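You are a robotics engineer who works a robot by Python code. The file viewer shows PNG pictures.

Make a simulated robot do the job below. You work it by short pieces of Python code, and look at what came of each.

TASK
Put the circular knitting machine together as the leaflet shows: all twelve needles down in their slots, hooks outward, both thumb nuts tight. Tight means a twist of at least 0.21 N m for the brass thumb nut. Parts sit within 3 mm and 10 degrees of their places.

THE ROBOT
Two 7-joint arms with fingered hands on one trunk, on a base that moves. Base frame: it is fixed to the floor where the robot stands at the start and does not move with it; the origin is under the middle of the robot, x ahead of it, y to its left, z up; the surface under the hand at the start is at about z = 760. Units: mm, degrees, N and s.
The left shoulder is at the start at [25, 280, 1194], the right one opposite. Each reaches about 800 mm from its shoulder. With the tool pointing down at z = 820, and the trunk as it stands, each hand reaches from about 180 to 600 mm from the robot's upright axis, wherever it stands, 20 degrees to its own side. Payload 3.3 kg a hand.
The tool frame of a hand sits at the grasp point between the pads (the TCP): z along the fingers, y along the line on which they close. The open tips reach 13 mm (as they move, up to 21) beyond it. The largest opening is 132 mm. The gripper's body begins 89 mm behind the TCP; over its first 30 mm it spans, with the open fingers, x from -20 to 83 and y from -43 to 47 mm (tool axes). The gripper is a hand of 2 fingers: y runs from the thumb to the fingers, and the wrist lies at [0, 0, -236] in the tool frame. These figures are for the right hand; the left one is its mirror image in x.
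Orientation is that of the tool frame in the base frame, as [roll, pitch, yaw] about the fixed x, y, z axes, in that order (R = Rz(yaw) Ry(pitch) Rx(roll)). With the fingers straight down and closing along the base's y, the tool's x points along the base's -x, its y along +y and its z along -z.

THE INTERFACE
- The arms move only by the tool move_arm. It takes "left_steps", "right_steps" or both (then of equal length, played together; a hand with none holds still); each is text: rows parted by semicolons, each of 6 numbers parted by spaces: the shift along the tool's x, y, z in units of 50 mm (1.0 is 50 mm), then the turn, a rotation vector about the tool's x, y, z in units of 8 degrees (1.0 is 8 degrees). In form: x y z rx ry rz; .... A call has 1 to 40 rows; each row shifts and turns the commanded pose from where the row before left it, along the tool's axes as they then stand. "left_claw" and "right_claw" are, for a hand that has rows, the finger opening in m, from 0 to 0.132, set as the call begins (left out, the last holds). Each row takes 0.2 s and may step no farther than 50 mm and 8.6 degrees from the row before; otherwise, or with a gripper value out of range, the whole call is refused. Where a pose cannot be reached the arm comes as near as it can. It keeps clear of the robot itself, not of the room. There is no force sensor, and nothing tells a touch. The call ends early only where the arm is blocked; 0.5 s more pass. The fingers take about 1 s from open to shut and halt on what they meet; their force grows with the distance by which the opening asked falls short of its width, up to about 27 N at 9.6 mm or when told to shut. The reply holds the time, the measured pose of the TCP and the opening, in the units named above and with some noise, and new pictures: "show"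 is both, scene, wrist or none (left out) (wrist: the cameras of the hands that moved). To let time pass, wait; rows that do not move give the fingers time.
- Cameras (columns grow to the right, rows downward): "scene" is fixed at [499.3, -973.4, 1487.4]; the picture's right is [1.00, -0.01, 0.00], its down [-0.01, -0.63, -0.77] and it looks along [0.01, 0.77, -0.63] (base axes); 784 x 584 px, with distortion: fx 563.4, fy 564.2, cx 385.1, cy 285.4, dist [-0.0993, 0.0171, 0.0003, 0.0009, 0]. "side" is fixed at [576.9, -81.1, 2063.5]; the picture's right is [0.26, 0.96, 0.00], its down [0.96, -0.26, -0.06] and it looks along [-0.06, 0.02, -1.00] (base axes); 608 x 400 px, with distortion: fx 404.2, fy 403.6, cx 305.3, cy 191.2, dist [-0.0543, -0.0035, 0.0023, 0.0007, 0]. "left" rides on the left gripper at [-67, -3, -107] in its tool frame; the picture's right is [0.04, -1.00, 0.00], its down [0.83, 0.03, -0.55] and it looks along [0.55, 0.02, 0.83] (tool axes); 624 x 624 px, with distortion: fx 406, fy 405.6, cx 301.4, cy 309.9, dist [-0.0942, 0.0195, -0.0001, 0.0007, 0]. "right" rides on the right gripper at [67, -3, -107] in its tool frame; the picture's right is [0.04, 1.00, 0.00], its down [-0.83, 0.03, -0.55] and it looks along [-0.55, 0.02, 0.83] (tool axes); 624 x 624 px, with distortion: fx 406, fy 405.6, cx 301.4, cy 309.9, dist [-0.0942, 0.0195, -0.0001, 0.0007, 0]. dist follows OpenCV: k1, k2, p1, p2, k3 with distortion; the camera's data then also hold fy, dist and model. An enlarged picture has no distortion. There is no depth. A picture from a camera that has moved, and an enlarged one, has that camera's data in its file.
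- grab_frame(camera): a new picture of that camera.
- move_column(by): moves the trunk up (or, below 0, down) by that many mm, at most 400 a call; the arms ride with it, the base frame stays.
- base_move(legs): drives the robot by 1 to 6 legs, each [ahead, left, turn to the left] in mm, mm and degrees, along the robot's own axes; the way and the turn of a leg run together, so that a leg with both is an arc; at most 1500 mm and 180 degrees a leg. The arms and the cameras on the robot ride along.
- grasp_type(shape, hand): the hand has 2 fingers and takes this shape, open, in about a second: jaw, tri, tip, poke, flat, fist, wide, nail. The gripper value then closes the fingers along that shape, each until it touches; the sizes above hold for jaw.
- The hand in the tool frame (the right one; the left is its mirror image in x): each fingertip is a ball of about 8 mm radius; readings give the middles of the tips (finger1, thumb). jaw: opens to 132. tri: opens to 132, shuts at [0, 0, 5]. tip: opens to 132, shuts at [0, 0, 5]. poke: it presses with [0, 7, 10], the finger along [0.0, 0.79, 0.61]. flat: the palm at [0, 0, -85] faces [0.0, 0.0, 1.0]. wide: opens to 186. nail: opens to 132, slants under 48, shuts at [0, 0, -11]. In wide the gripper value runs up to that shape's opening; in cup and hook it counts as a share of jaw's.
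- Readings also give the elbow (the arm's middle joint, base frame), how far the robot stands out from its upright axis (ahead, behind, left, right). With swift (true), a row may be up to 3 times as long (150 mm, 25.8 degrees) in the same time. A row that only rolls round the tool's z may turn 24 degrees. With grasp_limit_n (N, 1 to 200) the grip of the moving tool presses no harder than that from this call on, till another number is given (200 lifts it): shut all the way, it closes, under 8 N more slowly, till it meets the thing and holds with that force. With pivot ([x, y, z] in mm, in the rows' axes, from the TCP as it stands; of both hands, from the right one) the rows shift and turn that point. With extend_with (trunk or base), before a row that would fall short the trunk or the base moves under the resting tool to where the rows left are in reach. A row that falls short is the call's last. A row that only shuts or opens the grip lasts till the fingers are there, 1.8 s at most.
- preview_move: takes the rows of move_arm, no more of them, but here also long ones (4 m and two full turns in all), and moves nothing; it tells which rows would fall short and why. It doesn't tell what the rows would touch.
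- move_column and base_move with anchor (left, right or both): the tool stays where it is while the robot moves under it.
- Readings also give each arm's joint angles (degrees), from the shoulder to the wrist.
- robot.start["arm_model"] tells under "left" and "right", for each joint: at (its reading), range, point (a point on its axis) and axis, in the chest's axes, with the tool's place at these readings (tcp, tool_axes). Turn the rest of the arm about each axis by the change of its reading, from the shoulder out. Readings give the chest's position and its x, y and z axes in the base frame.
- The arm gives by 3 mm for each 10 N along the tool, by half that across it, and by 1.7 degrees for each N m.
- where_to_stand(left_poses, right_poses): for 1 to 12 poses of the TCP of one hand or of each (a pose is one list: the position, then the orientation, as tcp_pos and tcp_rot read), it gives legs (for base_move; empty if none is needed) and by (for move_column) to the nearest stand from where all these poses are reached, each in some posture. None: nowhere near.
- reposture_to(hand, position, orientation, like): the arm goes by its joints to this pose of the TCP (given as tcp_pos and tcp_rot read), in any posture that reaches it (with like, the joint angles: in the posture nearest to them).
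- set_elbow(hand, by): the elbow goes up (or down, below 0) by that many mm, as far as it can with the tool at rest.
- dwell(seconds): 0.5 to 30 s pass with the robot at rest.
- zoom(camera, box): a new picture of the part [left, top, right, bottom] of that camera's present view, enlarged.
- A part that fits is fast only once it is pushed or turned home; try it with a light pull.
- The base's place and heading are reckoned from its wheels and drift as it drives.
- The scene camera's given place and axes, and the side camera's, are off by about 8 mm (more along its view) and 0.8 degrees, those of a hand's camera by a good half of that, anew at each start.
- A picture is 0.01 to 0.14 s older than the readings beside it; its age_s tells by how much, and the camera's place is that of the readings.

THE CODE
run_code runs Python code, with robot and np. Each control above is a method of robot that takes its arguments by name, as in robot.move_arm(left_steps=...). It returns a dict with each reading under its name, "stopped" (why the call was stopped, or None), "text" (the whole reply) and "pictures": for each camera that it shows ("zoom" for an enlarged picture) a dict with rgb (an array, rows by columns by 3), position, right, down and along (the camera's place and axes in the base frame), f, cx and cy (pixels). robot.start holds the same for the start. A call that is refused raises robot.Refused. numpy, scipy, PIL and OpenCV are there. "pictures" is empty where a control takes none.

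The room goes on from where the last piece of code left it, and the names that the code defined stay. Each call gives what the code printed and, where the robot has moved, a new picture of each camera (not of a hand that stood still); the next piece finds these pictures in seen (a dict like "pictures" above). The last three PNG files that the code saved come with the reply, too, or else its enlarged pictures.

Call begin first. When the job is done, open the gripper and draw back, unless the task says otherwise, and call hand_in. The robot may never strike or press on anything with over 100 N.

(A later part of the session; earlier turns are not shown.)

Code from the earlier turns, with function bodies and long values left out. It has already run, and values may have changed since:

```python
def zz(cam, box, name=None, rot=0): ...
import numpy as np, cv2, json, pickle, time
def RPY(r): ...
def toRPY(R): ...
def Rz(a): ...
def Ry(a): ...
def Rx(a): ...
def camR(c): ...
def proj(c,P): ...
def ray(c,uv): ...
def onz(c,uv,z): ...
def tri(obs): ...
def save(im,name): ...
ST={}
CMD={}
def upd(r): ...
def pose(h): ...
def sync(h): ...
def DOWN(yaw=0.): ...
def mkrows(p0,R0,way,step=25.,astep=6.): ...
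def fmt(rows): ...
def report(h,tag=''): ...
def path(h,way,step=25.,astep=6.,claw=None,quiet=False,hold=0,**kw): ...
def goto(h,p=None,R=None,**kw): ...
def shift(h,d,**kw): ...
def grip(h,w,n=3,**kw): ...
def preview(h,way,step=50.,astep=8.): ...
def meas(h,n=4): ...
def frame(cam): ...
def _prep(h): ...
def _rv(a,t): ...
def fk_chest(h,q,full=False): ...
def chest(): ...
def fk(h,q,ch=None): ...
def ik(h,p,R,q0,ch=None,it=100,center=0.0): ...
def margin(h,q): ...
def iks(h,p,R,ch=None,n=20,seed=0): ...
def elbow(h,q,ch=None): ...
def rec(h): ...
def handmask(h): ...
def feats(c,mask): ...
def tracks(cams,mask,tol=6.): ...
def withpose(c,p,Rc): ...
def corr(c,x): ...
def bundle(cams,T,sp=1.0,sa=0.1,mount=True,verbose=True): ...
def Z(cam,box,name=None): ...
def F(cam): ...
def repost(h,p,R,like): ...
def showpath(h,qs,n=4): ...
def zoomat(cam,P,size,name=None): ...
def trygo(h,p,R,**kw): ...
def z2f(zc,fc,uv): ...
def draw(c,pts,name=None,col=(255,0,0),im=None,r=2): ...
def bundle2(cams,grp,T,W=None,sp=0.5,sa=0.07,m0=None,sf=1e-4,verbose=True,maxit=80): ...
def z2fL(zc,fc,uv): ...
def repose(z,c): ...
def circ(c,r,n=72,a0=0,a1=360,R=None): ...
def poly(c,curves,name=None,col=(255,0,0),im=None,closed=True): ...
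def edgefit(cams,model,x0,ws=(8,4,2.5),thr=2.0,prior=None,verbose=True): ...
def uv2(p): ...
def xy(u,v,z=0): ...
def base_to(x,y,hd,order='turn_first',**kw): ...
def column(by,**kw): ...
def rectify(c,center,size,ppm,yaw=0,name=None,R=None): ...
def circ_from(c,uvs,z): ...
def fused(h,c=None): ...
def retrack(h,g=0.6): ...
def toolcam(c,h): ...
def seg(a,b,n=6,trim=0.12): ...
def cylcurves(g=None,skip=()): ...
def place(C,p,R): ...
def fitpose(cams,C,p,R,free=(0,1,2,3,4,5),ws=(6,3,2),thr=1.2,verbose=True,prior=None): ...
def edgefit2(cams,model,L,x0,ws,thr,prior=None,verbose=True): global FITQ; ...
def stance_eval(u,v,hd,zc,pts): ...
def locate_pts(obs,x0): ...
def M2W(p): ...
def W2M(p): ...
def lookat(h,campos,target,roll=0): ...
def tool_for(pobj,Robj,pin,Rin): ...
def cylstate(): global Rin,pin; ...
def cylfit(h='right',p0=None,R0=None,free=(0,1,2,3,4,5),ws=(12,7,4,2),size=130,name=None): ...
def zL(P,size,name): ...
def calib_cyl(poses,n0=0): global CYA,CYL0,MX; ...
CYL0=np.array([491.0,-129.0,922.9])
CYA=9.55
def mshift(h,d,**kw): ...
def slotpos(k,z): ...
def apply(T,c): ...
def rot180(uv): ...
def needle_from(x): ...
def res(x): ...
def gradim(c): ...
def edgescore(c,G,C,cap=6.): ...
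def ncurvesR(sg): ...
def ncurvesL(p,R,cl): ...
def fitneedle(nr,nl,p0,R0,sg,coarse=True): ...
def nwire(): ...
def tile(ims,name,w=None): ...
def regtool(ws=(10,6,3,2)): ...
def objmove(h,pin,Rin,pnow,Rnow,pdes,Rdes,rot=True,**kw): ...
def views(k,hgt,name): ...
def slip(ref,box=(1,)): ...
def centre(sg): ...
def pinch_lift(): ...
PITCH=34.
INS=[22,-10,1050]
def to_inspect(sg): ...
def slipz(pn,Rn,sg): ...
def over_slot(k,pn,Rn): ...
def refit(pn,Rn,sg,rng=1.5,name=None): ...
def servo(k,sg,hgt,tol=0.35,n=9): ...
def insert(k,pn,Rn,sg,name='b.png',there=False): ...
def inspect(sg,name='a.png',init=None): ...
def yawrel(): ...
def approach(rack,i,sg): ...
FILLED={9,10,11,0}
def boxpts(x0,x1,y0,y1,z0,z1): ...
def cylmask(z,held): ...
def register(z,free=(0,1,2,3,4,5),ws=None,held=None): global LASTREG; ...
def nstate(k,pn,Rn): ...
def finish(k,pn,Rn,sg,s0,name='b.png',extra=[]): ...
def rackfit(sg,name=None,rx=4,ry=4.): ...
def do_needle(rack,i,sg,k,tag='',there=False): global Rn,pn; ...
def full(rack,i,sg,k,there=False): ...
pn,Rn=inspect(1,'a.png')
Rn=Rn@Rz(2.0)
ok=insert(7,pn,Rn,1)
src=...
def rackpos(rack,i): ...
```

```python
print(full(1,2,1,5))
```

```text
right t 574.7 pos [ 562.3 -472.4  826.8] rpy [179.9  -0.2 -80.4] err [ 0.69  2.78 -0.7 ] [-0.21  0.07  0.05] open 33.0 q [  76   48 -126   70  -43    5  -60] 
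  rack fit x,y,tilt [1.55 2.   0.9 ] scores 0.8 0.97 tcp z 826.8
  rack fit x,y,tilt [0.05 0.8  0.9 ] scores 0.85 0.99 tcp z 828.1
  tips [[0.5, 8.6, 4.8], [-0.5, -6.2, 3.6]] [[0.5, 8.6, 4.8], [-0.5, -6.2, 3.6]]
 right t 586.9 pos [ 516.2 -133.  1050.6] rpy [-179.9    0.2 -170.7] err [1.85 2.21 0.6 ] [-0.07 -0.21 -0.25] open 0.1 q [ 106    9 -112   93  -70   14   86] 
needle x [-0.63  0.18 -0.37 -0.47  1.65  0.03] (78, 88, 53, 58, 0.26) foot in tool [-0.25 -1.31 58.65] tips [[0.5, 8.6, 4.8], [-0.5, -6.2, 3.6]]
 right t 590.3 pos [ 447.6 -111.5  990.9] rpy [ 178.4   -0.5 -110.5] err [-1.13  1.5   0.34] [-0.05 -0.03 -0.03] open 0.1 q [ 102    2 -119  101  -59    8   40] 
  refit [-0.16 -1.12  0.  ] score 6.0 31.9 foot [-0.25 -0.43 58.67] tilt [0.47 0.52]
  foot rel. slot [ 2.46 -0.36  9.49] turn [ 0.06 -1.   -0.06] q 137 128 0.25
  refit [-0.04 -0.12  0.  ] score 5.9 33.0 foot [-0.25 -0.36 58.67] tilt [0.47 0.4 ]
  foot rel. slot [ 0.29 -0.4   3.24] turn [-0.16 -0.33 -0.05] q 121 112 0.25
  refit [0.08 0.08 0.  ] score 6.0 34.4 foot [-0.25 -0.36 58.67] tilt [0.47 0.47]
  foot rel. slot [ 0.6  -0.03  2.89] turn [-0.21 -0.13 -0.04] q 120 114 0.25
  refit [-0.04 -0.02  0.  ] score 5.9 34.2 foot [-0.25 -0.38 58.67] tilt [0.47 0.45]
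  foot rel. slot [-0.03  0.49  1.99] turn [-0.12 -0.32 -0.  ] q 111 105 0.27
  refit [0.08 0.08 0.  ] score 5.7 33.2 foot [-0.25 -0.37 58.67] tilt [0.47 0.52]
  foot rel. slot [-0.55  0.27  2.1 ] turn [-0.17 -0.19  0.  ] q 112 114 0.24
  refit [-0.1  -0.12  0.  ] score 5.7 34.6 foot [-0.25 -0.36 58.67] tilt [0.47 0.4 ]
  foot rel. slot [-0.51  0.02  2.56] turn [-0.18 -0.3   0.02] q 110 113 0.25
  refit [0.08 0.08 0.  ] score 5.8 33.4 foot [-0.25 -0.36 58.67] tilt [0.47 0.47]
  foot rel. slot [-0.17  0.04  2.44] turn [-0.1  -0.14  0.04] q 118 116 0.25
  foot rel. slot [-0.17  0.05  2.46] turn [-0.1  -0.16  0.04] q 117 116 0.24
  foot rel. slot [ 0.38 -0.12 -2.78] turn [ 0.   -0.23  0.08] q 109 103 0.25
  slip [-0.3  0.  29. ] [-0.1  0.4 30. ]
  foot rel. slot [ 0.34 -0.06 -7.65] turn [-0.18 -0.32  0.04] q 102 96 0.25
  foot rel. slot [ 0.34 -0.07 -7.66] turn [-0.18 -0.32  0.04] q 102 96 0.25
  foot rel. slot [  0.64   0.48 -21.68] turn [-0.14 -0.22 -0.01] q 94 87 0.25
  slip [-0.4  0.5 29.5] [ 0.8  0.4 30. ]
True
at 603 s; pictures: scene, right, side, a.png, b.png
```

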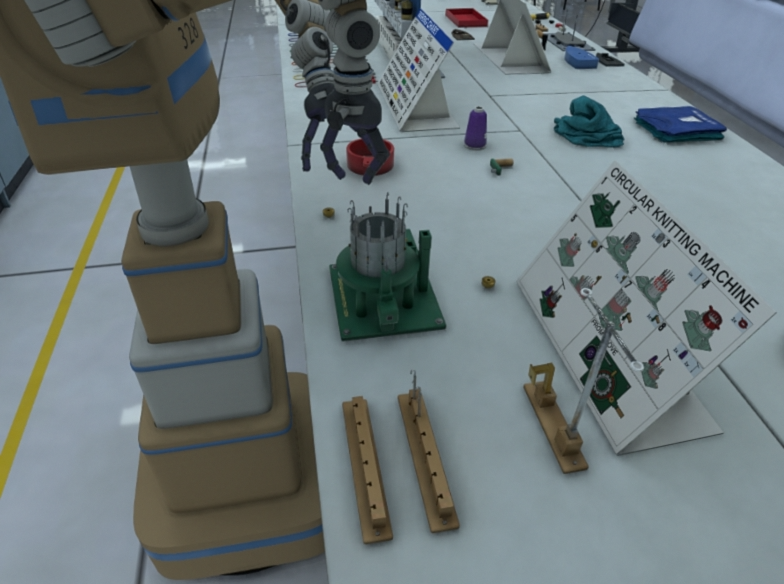

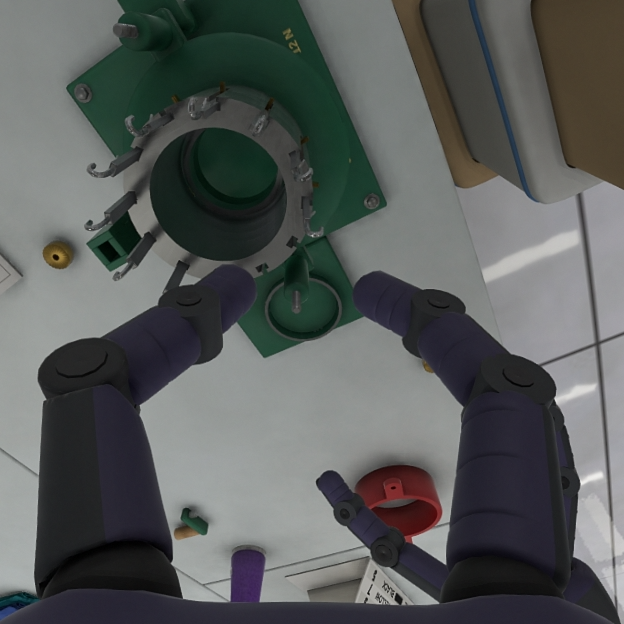

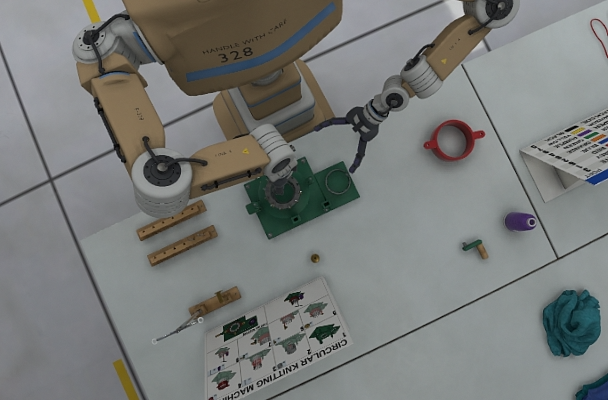

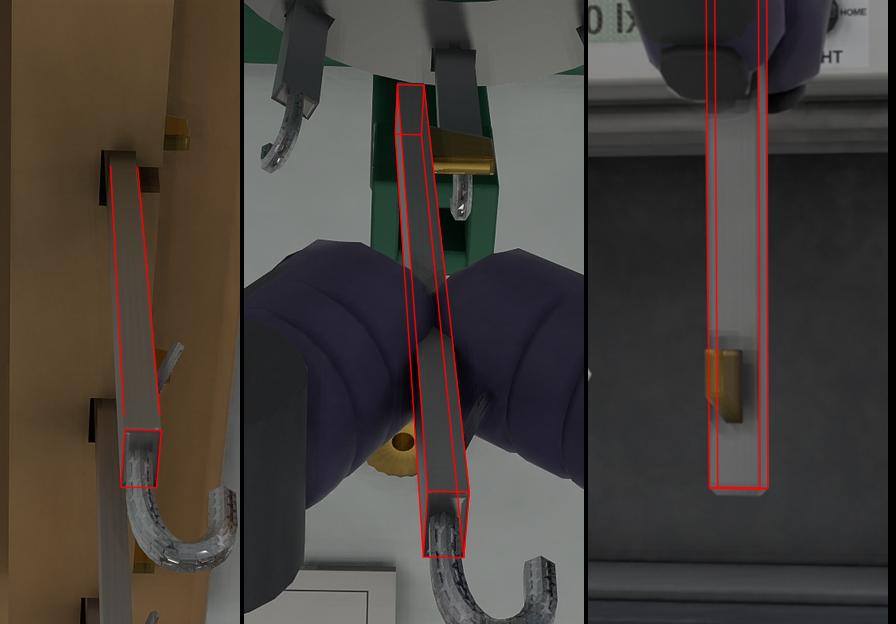

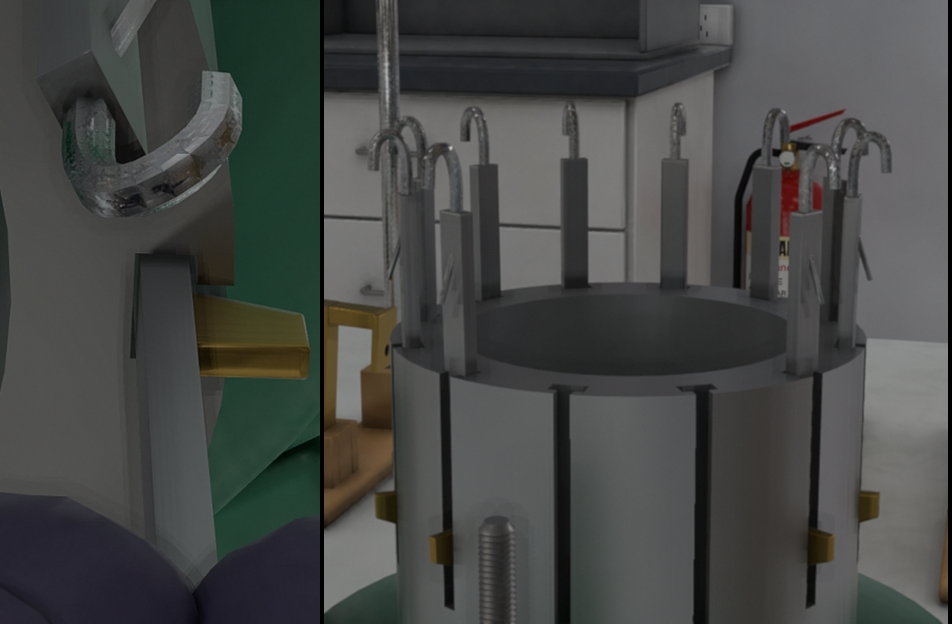

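```python
print(full(1,1,1,4))
```

```text
right t 609.5 pos [ 556.2 -441.   827.8] rpy [179.8  -0.2 -80.7] err [0.23 0.65 0.3 ] [-0.23  0.16 -0.25] open 33.2 q [  74   46 -122   73  -46    1  -57] 
  rack fit x,y,tilt [0.8  1.55 1.2 ] scores 0.88 0.99 tcp z 827.3
  rack fit x,y,tilt [0.5  0.65 1.2 ] scores 0.89 1.0 tcp z 827.9
  tips [[0.5, 5.8, 3.4], [0.6, -7.7, 3.4]] [[0.5, 5.8, 3.4], [0.6, -7.7, 3.4]]
 right t 621.7 pos [ 513.9 -134.4 1049.8] rpy [ 180.     0.1 -170.6] err [-0.45  0.81 -0.2 ] [ 0.02 -0.1  -0.15] open 4.0 q [ 104   10 -110   93  -72   12   85] 
needle x [-0.77 -0.17 -0.63 -0.18 -0.07 -0.19] (79, 88, 54, 58, 0.54) foot in tool [-0.33 -1.38 58.93] tips [[0.5, 5.8, 3.4], [0.6, -7.7, 3.4]]
 right t 624.2 pos [461.1 -92.6 989.8] rpy [-179.7   -0.6 -140.6] err [ 0.16  0.25 -1.03] [-0.45  0.18 -0.34] open 4.0 q [  99    0 -115   94  -65    7   66] 
  refit [-0.04 -0.02  0.  ] score 5.7 34.7 foot [-0.33 -1.4  58.93] tilt [ 0.18 -0.09]
  foot rel. slot [0.06 0.98 8.32] turn [ 0.21  0.31 -0.28] q 123 118 0.25
  refit [-0.04 -0.12  0.  ] score 5.8 37.6 foot [-0.33 -1.33 58.93] tilt [ 0.18 -0.22]
  foot rel. slot [ 0.63 -0.17  2.6 ] turn [ 0.25  0.06 -0.21] q 119 113 0.24
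  refit [0.02 0.08 0.  ] score 5.8 36.8 foot [-0.33 -1.38 58.93] tilt [ 0.18 -0.14]
  foot rel. slot [ 0.66 -0.05  2.16] turn [ 0.12  0.23 -0.32] q 117 112 0.25
  refit [ 0.02 -0.02  0.  ] score 5.7 37.3 foot [-0.33 -1.34 58.93] tilt [ 0.18 -0.17]
  foot rel. slot [-0.05  0.06  3.17] turn [ 0.24  0.16 -0.26] q 113 107 0.25
  foot rel. slot [-0.05  0.04  3.1 ] turn [ 0.27  0.21 -0.26] q 113 107 0.25
  foot rel. slot [-0.34 -0.68 -2.75] turn [ 0.2   0.09 -0.27] q 111 98 0.25
  slip [ 0.   0.  21.6] [ 0.3  0.  20.8]
  foot rel. slot [-0.52  0.19 -8.15] turn [ 0.29  0.11 -0.26] q 104 95 0.25
  foot rel. slot [-0.51  0.2  -8.11] turn [ 0.29  0.1  -0.26] q 104 95 0.25
  foot rel. slot [  0.13  -0.19 -21.69] turn [ 0.29  0.13 -0.22] q 94 87 0.25
  slip [ 0.1  0.  24.2] [ 0.   0.1 22.1]
True
at 636 s; pictures: scene, right, side, a.png, b.png
```

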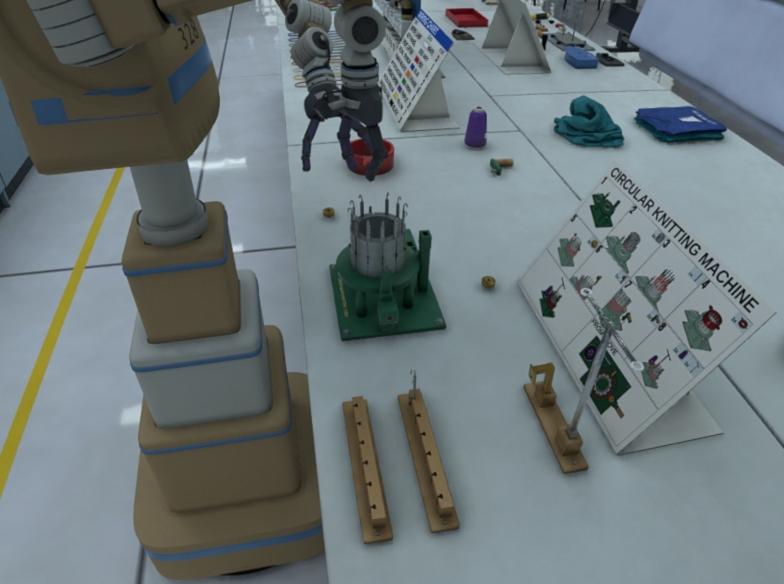

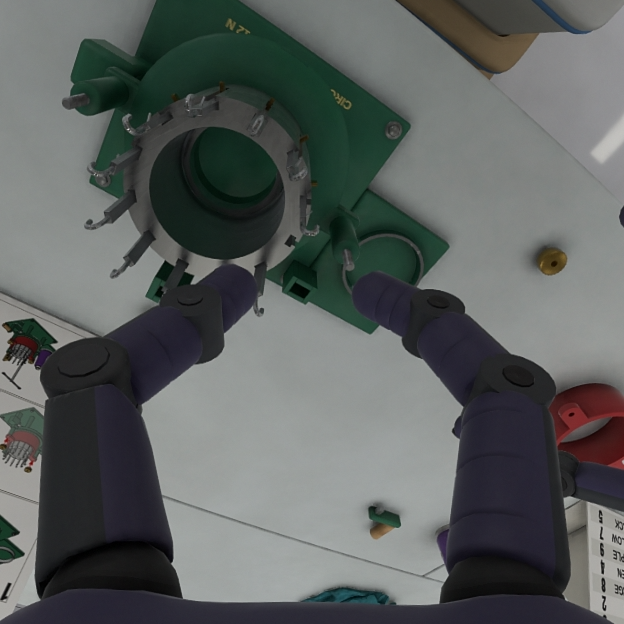

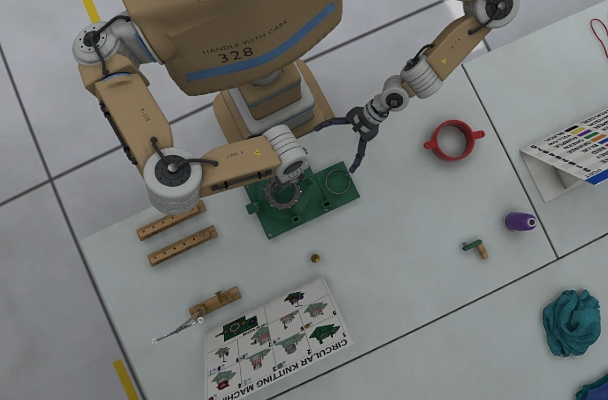

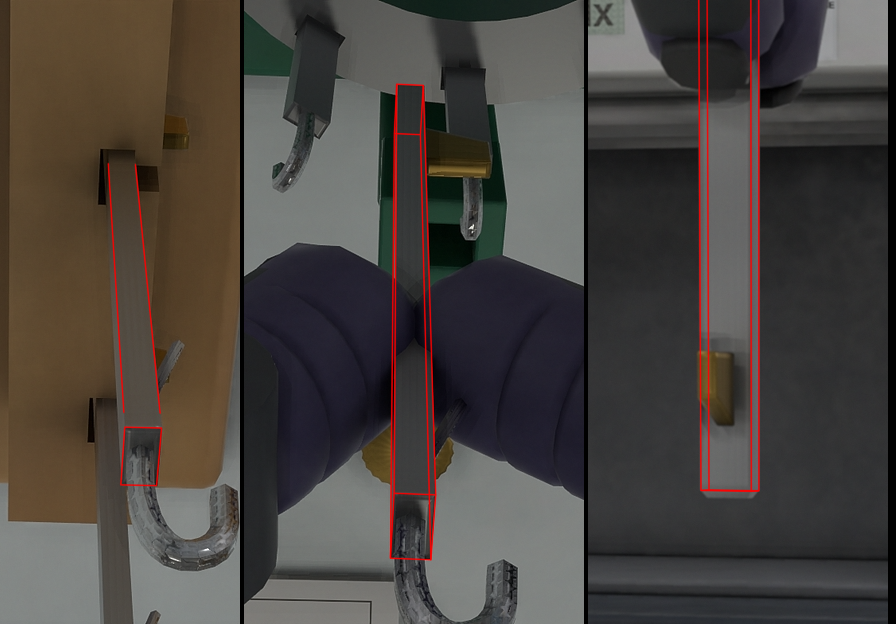

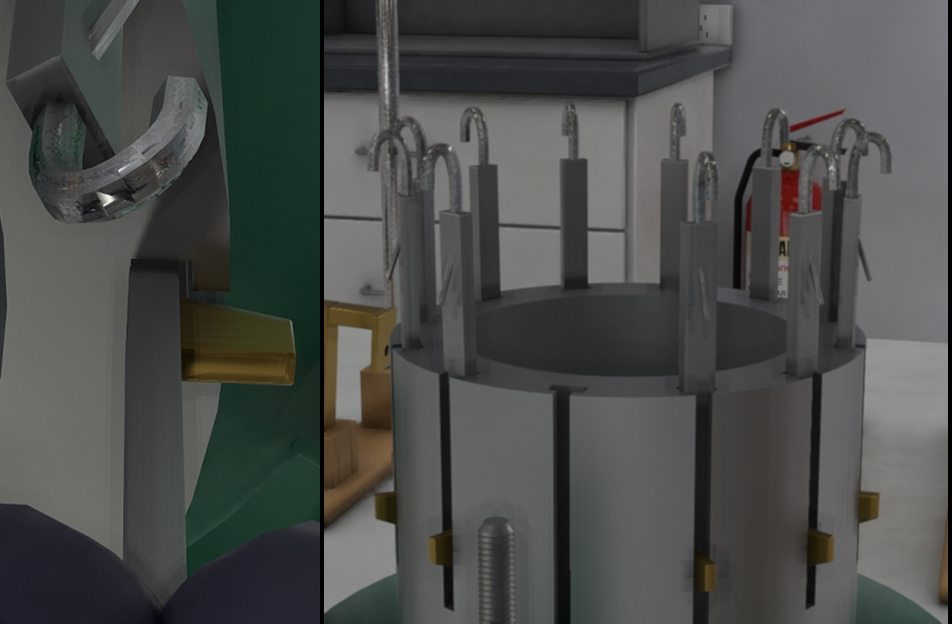

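```python
print(full(1,0,1,3))
```

```text
right t 643.1 pos [ 547.  -409.5  828.6] rpy [179.9  -0.2 -80.6] err [-3.33 -1.38  1.1 ] [-0.21  0.07 -0.15] open 32.5 q [  75   44 -123   77  -46   -2  -51] 
  rack fit x,y,tilt [-0.7   0.35  0.9 ] scores 0.84 1.0 tcp z 827.5
  tips [[0.1, 6.2, 3.9], [-0.8, -7.2, 4.4]] [[0.1, 6.2, 3.9], [-0.8, -7.2, 4.4]]
 right t 654.2 pos [ 512.  -135.4 1050.3] rpy [ 179.8   -0.1 -170.5] err [-2.35 -0.19  0.3 ] [ 0.18  0.13 -0.05] open 0.4 q [ 106   10 -112   94  -70   14   87] 
needle x [-0.51 -2.16 -0.01  0.4   2.18 -0.09] (80, 88, 54, 58, 0.27) foot in tool [-1.79 -2.53 58.27] tips [[0.2, 7.2, 4.8], [-0.8, -7.2, 4.4]]
 right t 657.1 pos [480.1 -86.4 990.3] rpy [ 177.9    0.4 -170.6] err [-1.12 -2.27  0.09] [-0.08 -0.01 -0.23] open 0.4 q [  96    2 -112   90  -66    6   91] 
  refit [0.02 0.08 0.  ] score 5.5 22.6 foot [-1.79 -2.58 58.27] tilt [-0.4   2.26]
  foot rel. slot [-2.09  1.59  8.93] turn [ 0.14  0.33 -0.14] q 105 103 0.24
  refit [-0.04  0.08  0.  ] score 5.1 23.1 foot [-1.79 -2.7  58.26] tilt [-0.4   2.33]
  foot rel. slot [ 0.9 -0.2  2.9] turn [ 0.16  0.46 -0.14] q 111 103 0.25
  refit [ 0.02 -0.02  0.  ] score 5.1 24.1 foot [-1.79 -2.66 58.26] tilt [-0.4   2.31]
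  foot rel. slot [ 0.46 -0.37  2.5 ] turn [ 0.15  0.42 -0.16] q 109 100 0.24
  refit [0.02 0.08 0.  ] score 4.9 22.5 foot [-1.79 -2.71 58.26] tilt [-0.4   2.38]
  foot rel. slot [-0.2  -0.3   2.32] turn [ 0.24  0.5  -0.12] q 107 99 0.26
  foot rel. slot [-0.2  -0.3   2.29] turn [ 0.22  0.51 -0.12] q 107 99 0.26
  foot rel. slot [-0.51 -0.57 -3.42] turn [ 0.25  0.47 -0.17] q 103 96 0.26
  slip [-0.4  0.  10.8] [-0.3  0.  10.4]
  foot rel. slot [ 0.01 -0.57 -7.8 ] turn [ 0.21  0.42 -0.18] q 100 94 0.25
  foot rel. slot [ 0.01 -0.56 -7.81] turn [ 0.21  0.43 -0.18] q 100 94 0.25
  foot rel. slot [  0.36   0.66 -21.25] turn [ 0.28  0.48 -0.21] q 88 81 0.25
  slip [ 0.2  0.  10.8] [-0.4  0.  10.4]
True
at 669 s; pictures: scene, right, side, a.png, b.png
```

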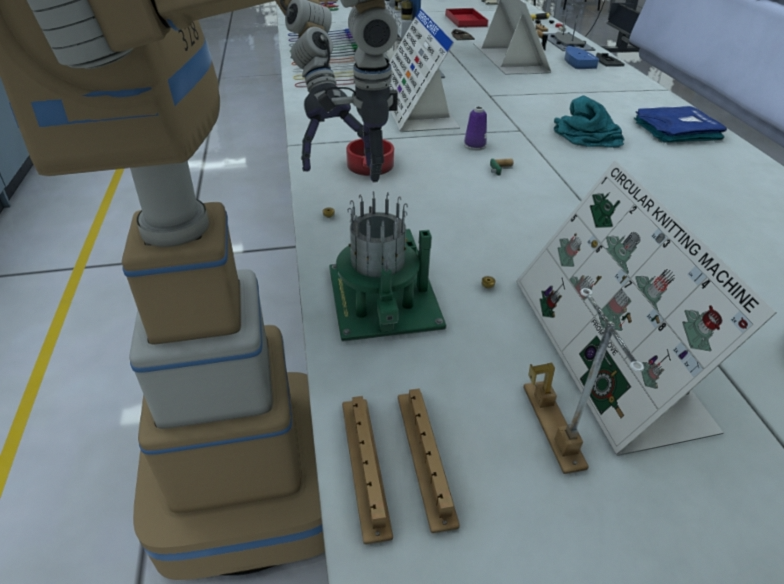

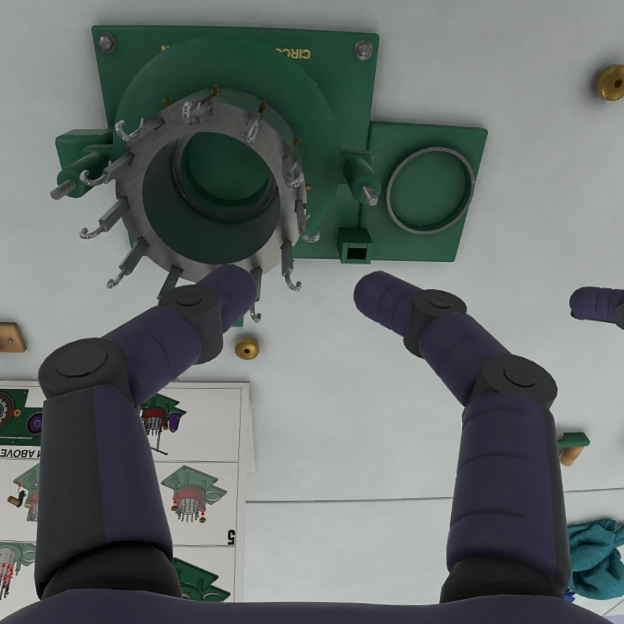

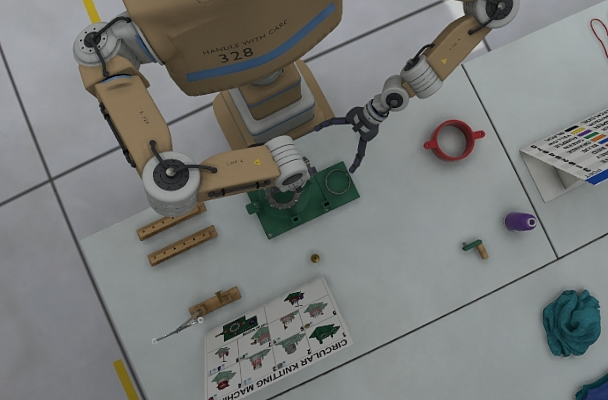

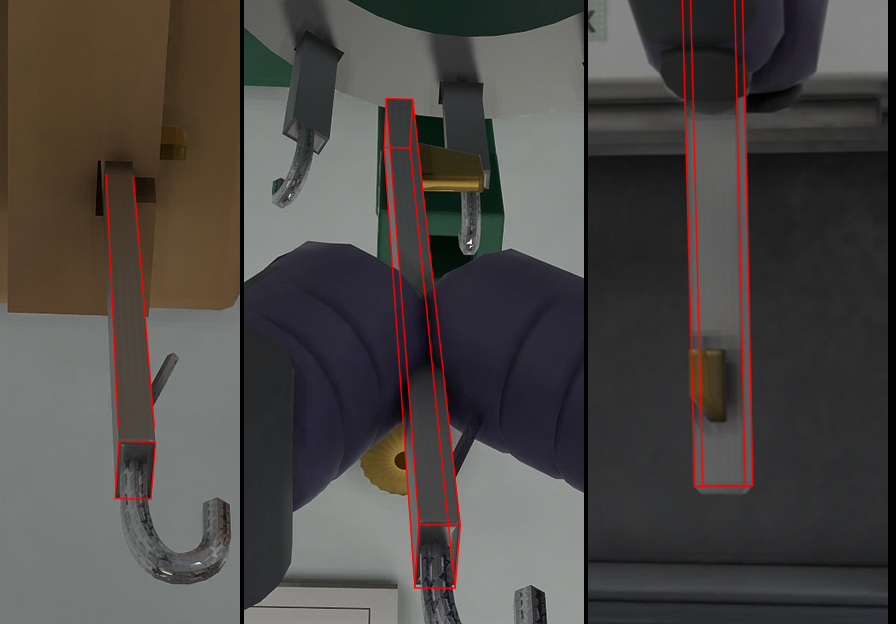

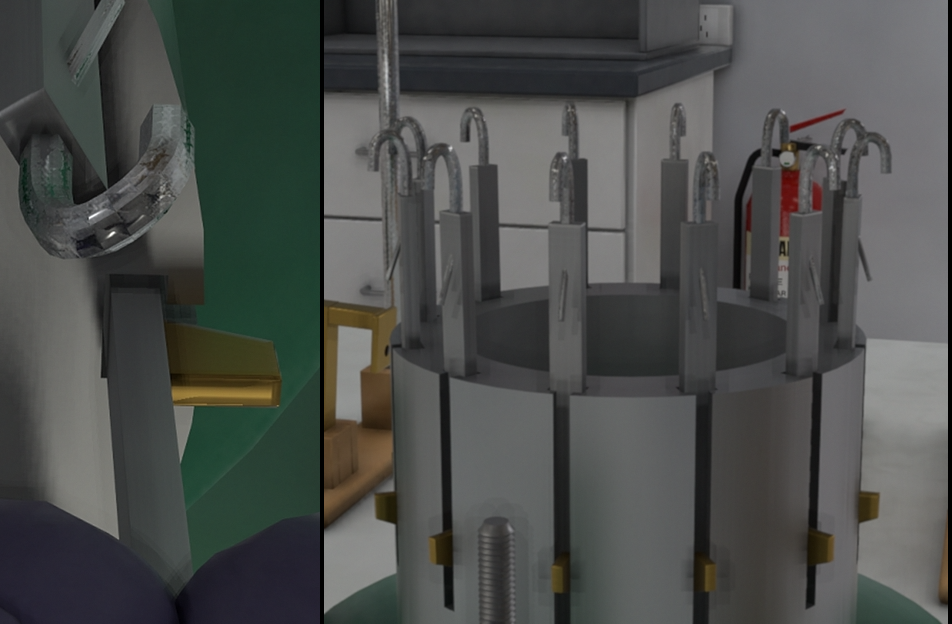

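```python
zl=zoomat('left',CYL0+[0,0,0],130); TL,dL,qL=register(zl,free=(0,1,2)); zl=apply(TL,zl)
W=[]
for k in range(12): W+=place(nwire()[1:2],slotpos(k,CYL0[2]-46.5),Rz(CYA+30*k))
save(np.rot90(poly(zl,W,closed=False),2),'a.png')
zs=apply(TL,zoomat('left',M2W([0,88,895]),50)); 
rectify(zs,M2W([0,88,895]),50,12,name='b.png',R=np.stack([np.cross(zs['along'],[0,0,1])/np.linalg.norm(np.cross(zs['along'],[0,0,1])),[0,0,1],[0,0,0]],1))
goto('right',M2W([0,-150,1080]),DOWN(CYA+20),claw=132)
RL_=[]
for p,R in [(M2W([0,420,1000]),DOWN(CYA+200)),(M2W([60,560,960]),DOWN(CYA+180)),(M2W([40,640,930]),DOWN(CYA+120))]:
    if trygo('left',p,R,astep=8): RL_.append(zoomat('left',M2W([73,568,790]),240))
tile([z['rgb'] for z in RL_[-2:]],'c.png')
```

```text
right t 671.8 pos [ 513.3 -276.9 1082.3] rpy [-179.8   -0.4 -150.3] err [-2.59  0.02  2.3 ] [-0.37  0.25  0.15] open 131.3 q [ 116   35 -117  114  -72   15   58] 
 left t 675.3 pos [ 421.   284.6 1001.3] rpy [179.7  -0.1  29.5] err [-0.32 -0.58  1.3 ] [-0.21 -0.23 -0.05] open 131.8 q [  97   42 -111  101  -72    2   77] 
 left t 677.9 pos [455.9 432.3 959.5] rpy [-179.8    0.1    9.6] err [-1.36 -0.89 -0.5 ] [0.18 0.13 0.05] open 131.8 q [  93   41 -122   62  -63   15   22] 
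 left t 680.1 pos [422.9 508.7 930.8] rpy [179.9   0.  -50.5] err [-1.36 -0.07  0.8 ] [-0.06  0.08 -0.05] open 131.8 q [  88   43 -129   47  -57   25  -50]
at 680 s; pictures: scene, right, left, side, a.png, b.png, c.png
```

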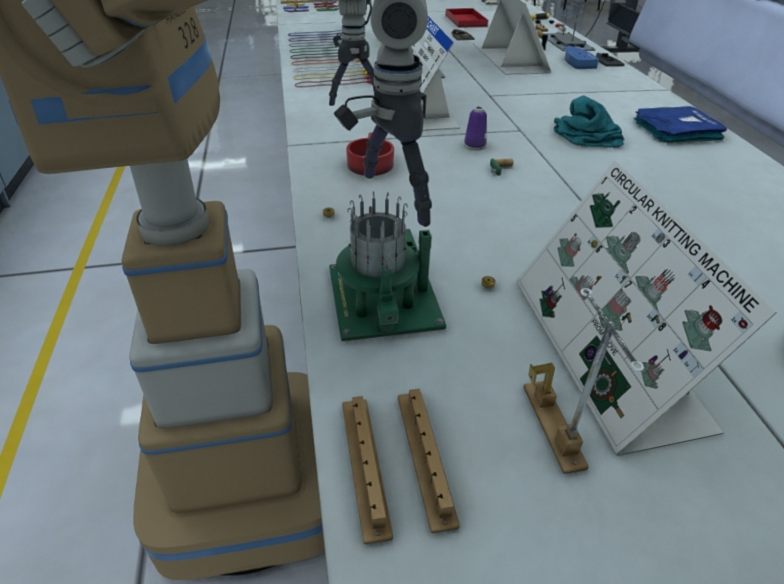

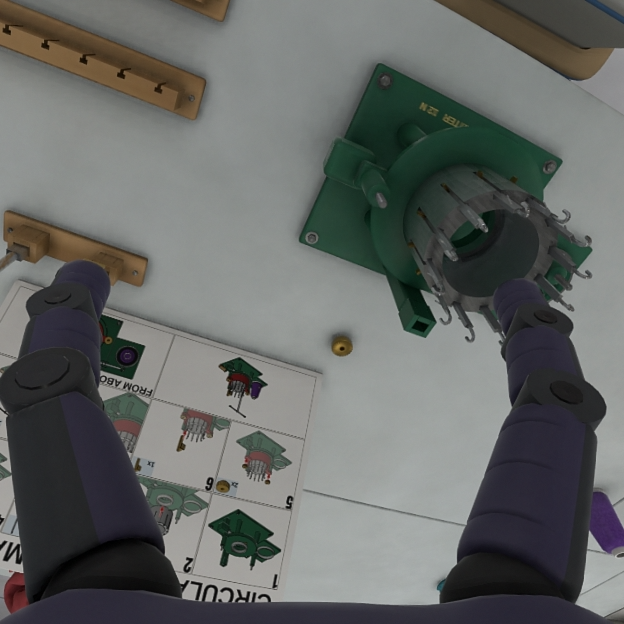

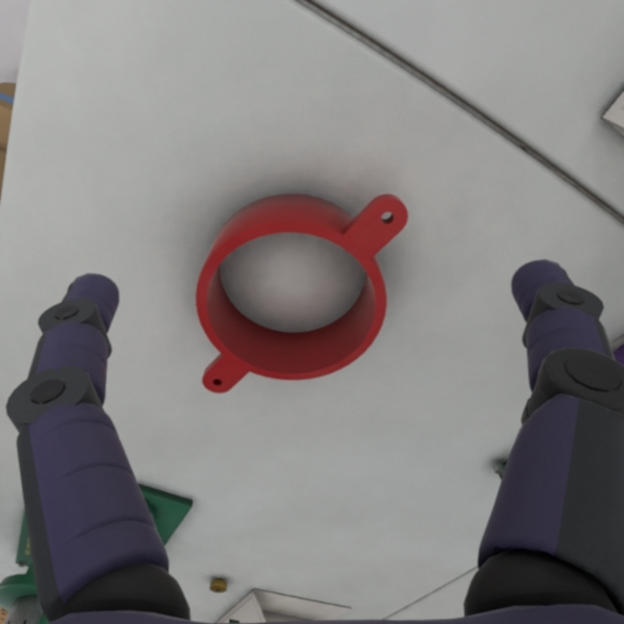

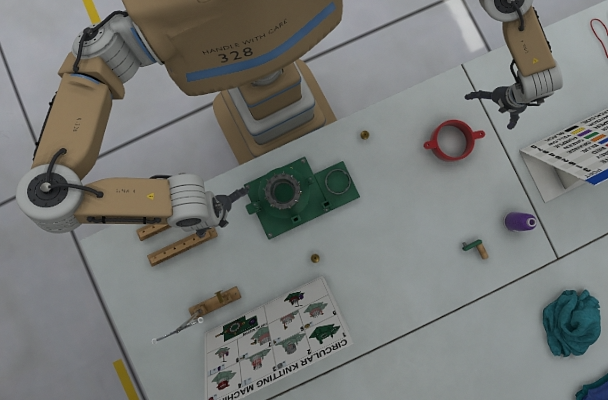

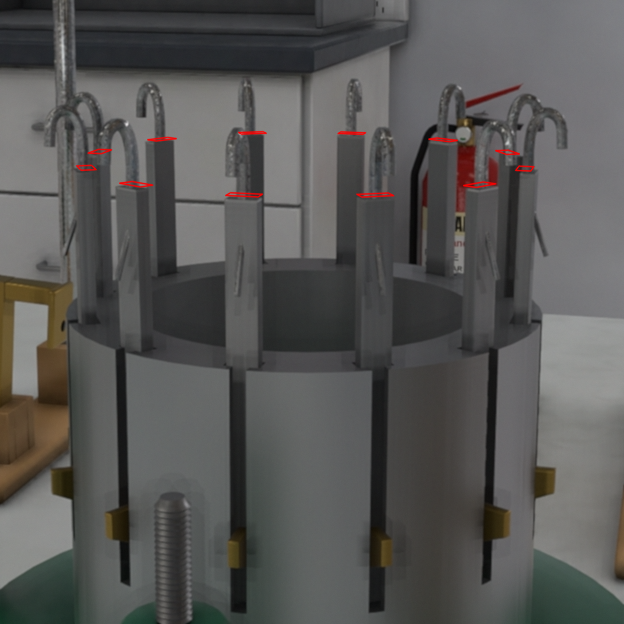

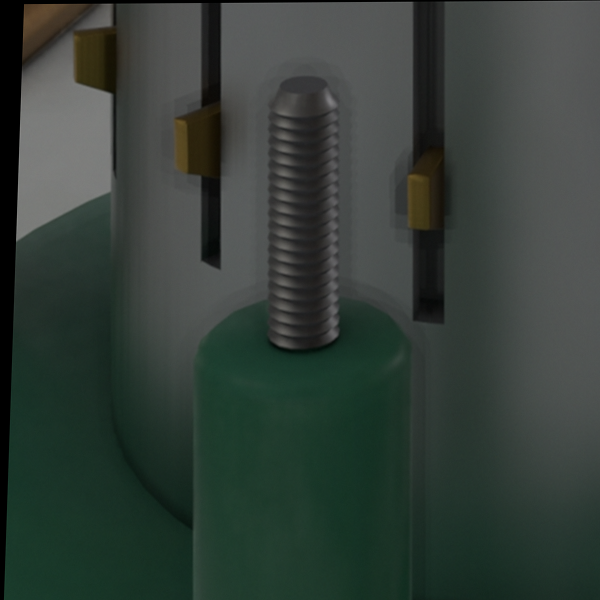

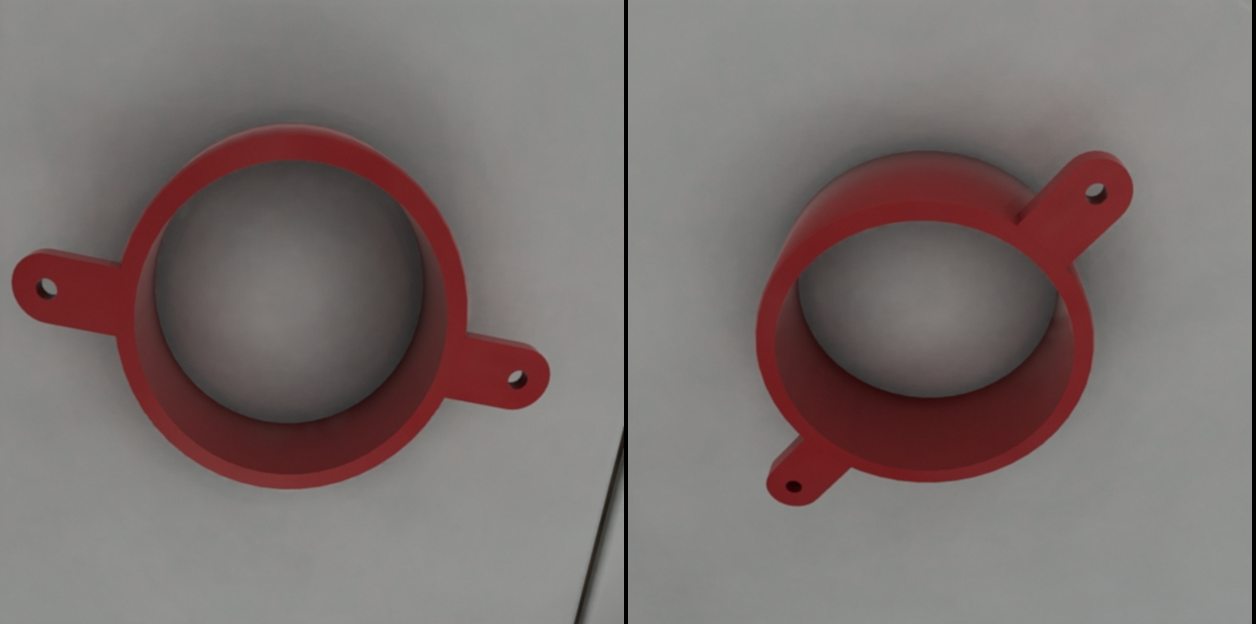

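```python
h1,e1=tri([(RL_[1],(46,289)),(RL_[2],(165,486))]); h2,e2=tri([(RL_[1],(518,379)),(RL_[2],(468,193))]); print(h1,h2,e1,e2,np.linalg.norm(h1-h2))
rc=(h1+h2)/2; ra=np.degrees(np.arctan2(*(h2-h1)[1::-1])); print(rc,ra)
def ringcurves(ri,ro,ew=12,er=12,rh=3.6):
    C=[circ([0,0,0],ri,120),circ([0,0,0],ro,40,16,164),circ([0,0,0],ro,40,196,344)]
    for s in(1,-1):
        C+=[seg([s*(ro+2),ew,0],[s*88,ew,0],8,0),seg([s*(ro+2),-ew,0],[s*88,-ew,0],8,0),circ([s*88,0,0],er,14,-85 if s>0 else 95,85 if s>0 else 265),circ([s*88,0,0],rh,16)]
    return C
x=edgefit(RL_,lambda x,i:place(ringcurves(*x[4:8],x[8]),x[:3],Rz(x[3])),np.r_[rc,ra,58,65,12,12,3.6],ws=(8,5,3,2),thr=1.2)
ims=[poly(z,place(ringcurves(*x[4:9]),x[:3],Rz(x[3]))+[circ([x[0],x[1],760],x[4])],closed=False) for z in RL_[1:]]; tile(ims,'a.png')
RINGX=x
goto('right',M2W([0,-150,1080]),DOWN(CYA+90),astep=8)
c=F('scene'); uv=proj(c,M2W([0,-150,1120]))[0]; print(uv)
Z('scene',[uv[0]-70,uv[1]-65,uv[0]+70,uv[1]+65],'b.png');
```

```text
[461.94 348.31 813.55] [471.61 521.51 813.39] [0.42, 0.42] [0.52, 0.52] 173.47665570378393
[466.77 434.91 813.47] 86.80504493805797
fit [467.5  434.54 812.19  86.77  56.72  63.7   12.27  11.61   3.38] n 655 med 0.42
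 right t 682.8 pos [ 515.3 -276.9 1081.1] rpy [179.7  -0.2 -80.7] err [-0.59  0.02  1.1 ] [-0.25  0.26 -0.25] open 131.3 q [ 119   34 -123  114  -66   15  -11] 
[390.41 171.02]
at 683 s; pictures: scene, right, side, a.png, b.png
```

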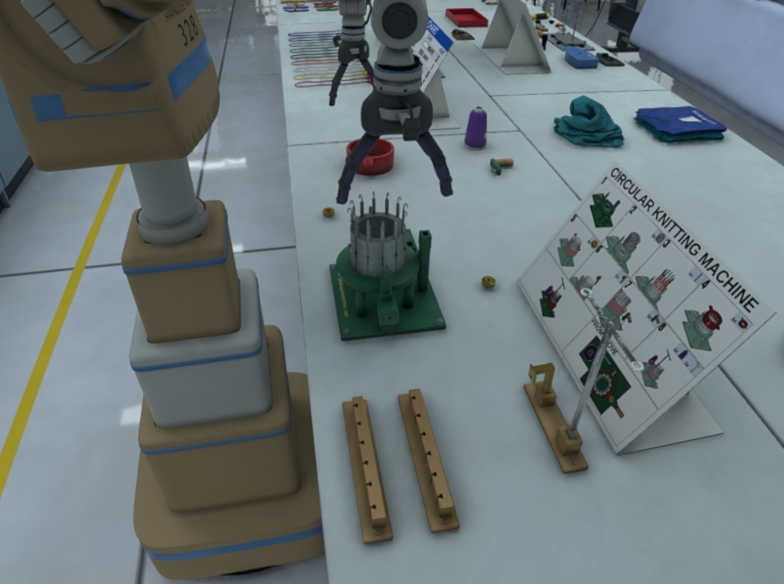

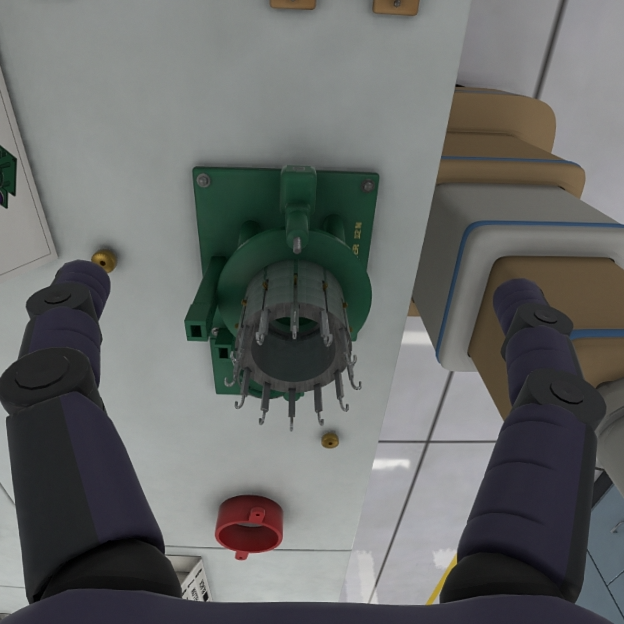

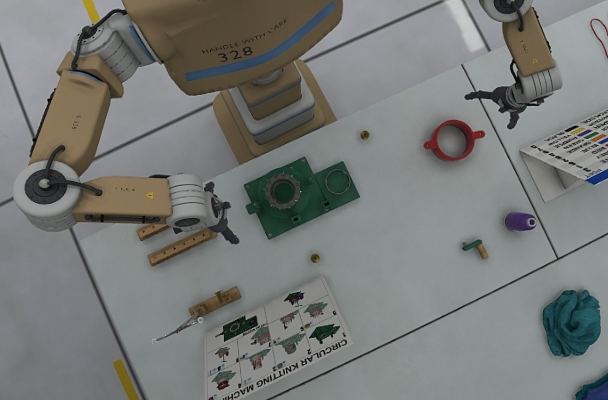

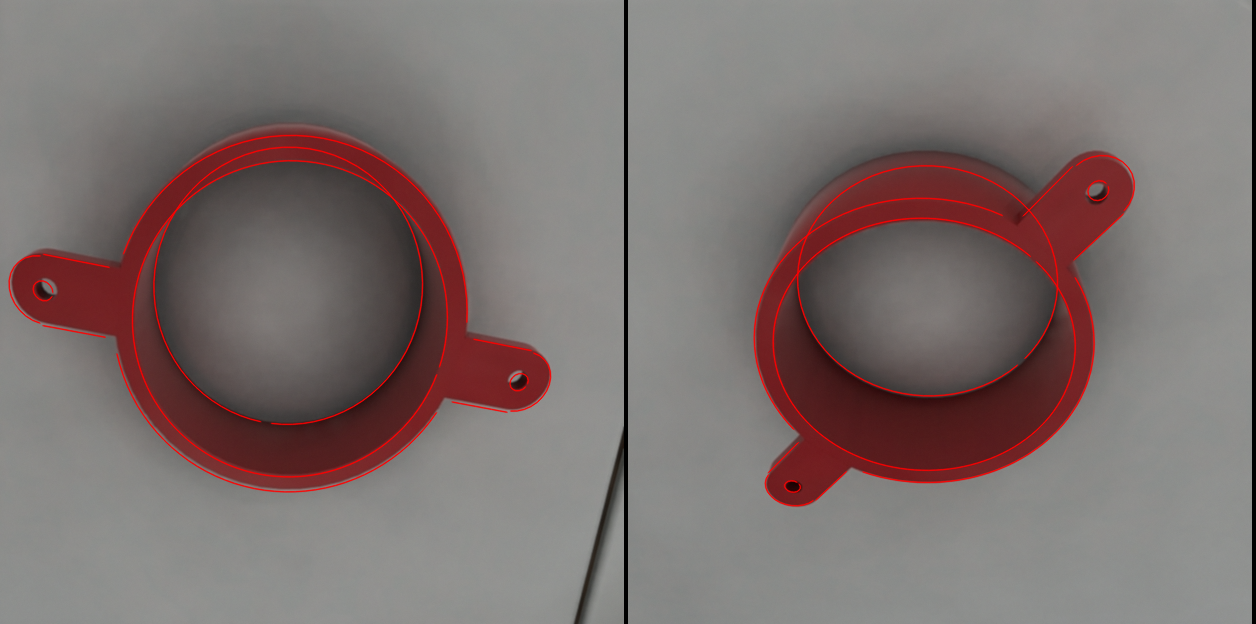

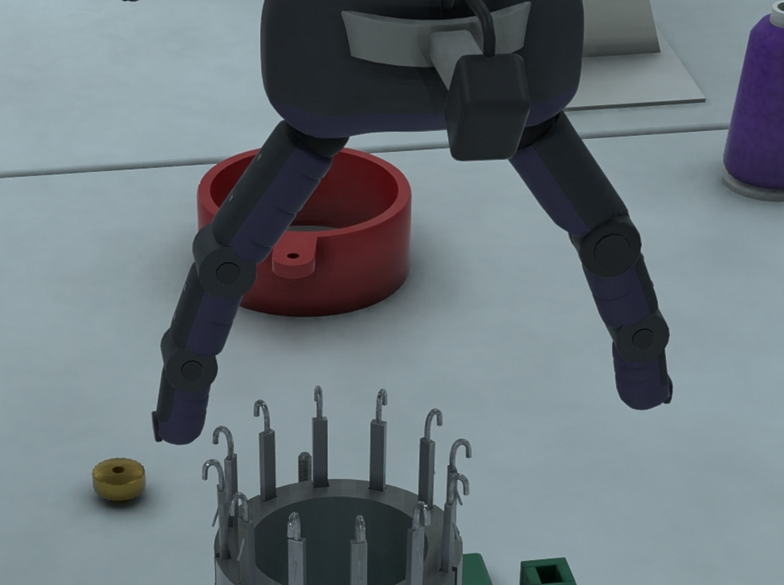

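```python
r=upd(robot.grasp_type(shape='wide',hand='right')); print(ST['right_opening'],ST['right_fingertips'])
grip('right',150,n=4,grasp_limit_n=200); print(ST['right_fingertips']); z1=Z('scene',[uv[0]-70,uv[1]-65,uv[0]+70,uv[1]+65])
grip('right',124,n=4); print(ST['right_fingertips']); z2=Z('scene',[uv[0]-70,uv[1]-65,uv[0]+70,uv[1]+65])
tile([z1['rgb'][:,100:740],z2['rgb'][:,100:740]],'a.png')
def TILT(az,th): return Rz(az)@Ry(-th)@DOWN(180)   # fingers point towards azimuth az, th from the vertical; the right hand's camera on the upper side
R=TILT(CYA+45,50); print(R)
for q in iks('right',M2W([0,0,897]),R,n=20): print(np.round(q),margin('right',q).min(),elbow('right',q))
R=Rz(CYA+45)@Ry(-50)@DOWN(0)
for q in iks('right',M2W([0,0,897]),R,n=20): print('cam low',np.round(q),margin('right',q).min(),elbow('right',q))
```

```text
185.8 [[-0.3, 102.1, -12.7], [0.0, -101.6, -14.7]]
 right t 686.3 pos [ 515.3 -277.  1081.2] rpy [179.7  -0.2 -80.7] err [-0.59 -0.08  1.2 ] [-0.25  0.26 -0.25] open 149.3 q [ 119   34 -123  114  -66   15  -11] 
[[0.3, 83.6, -0.6], [0.1, -83.6, -1.1]]
 right t 687.9 pos [ 515.3 -277.  1081.2] rpy [179.7  -0.2 -80.7] err [-0.59 -0.08  1.2 ] [-0.25  0.26 -0.25] open 124.5 q [ 119   34 -123  114  -66   15  -11] 
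[[0.0, 70.3, 5.2], [-0.2, -71.3, 5.1]]
[[ 0.37  0.81  0.44]
 [ 0.52 -0.58  0.62]
 [ 0.77 -0.   -0.64]]
[ -9.  15. -14. 107. -35. -37. 105.] 37.08341839006221 [ 178.39 -432.96 1068.39]
cam low [ -6.  23. -25. 107. -28. -35. -68.] 36.547041318744945 [ 202.87 -464.73 1078.8 ]
cam low [  3.  34. -42. 108. -16. -33. -58.] 36.01810648358311 [ 246.07 -499.23 1101.17]
cam low [ 19.  43. -69. 108.  -2. -32. -46.] 35.742134310585826 [ 305.09 -518.93 1136.7 ]
at 688 s; pictures: scene, right, side, a.png
```

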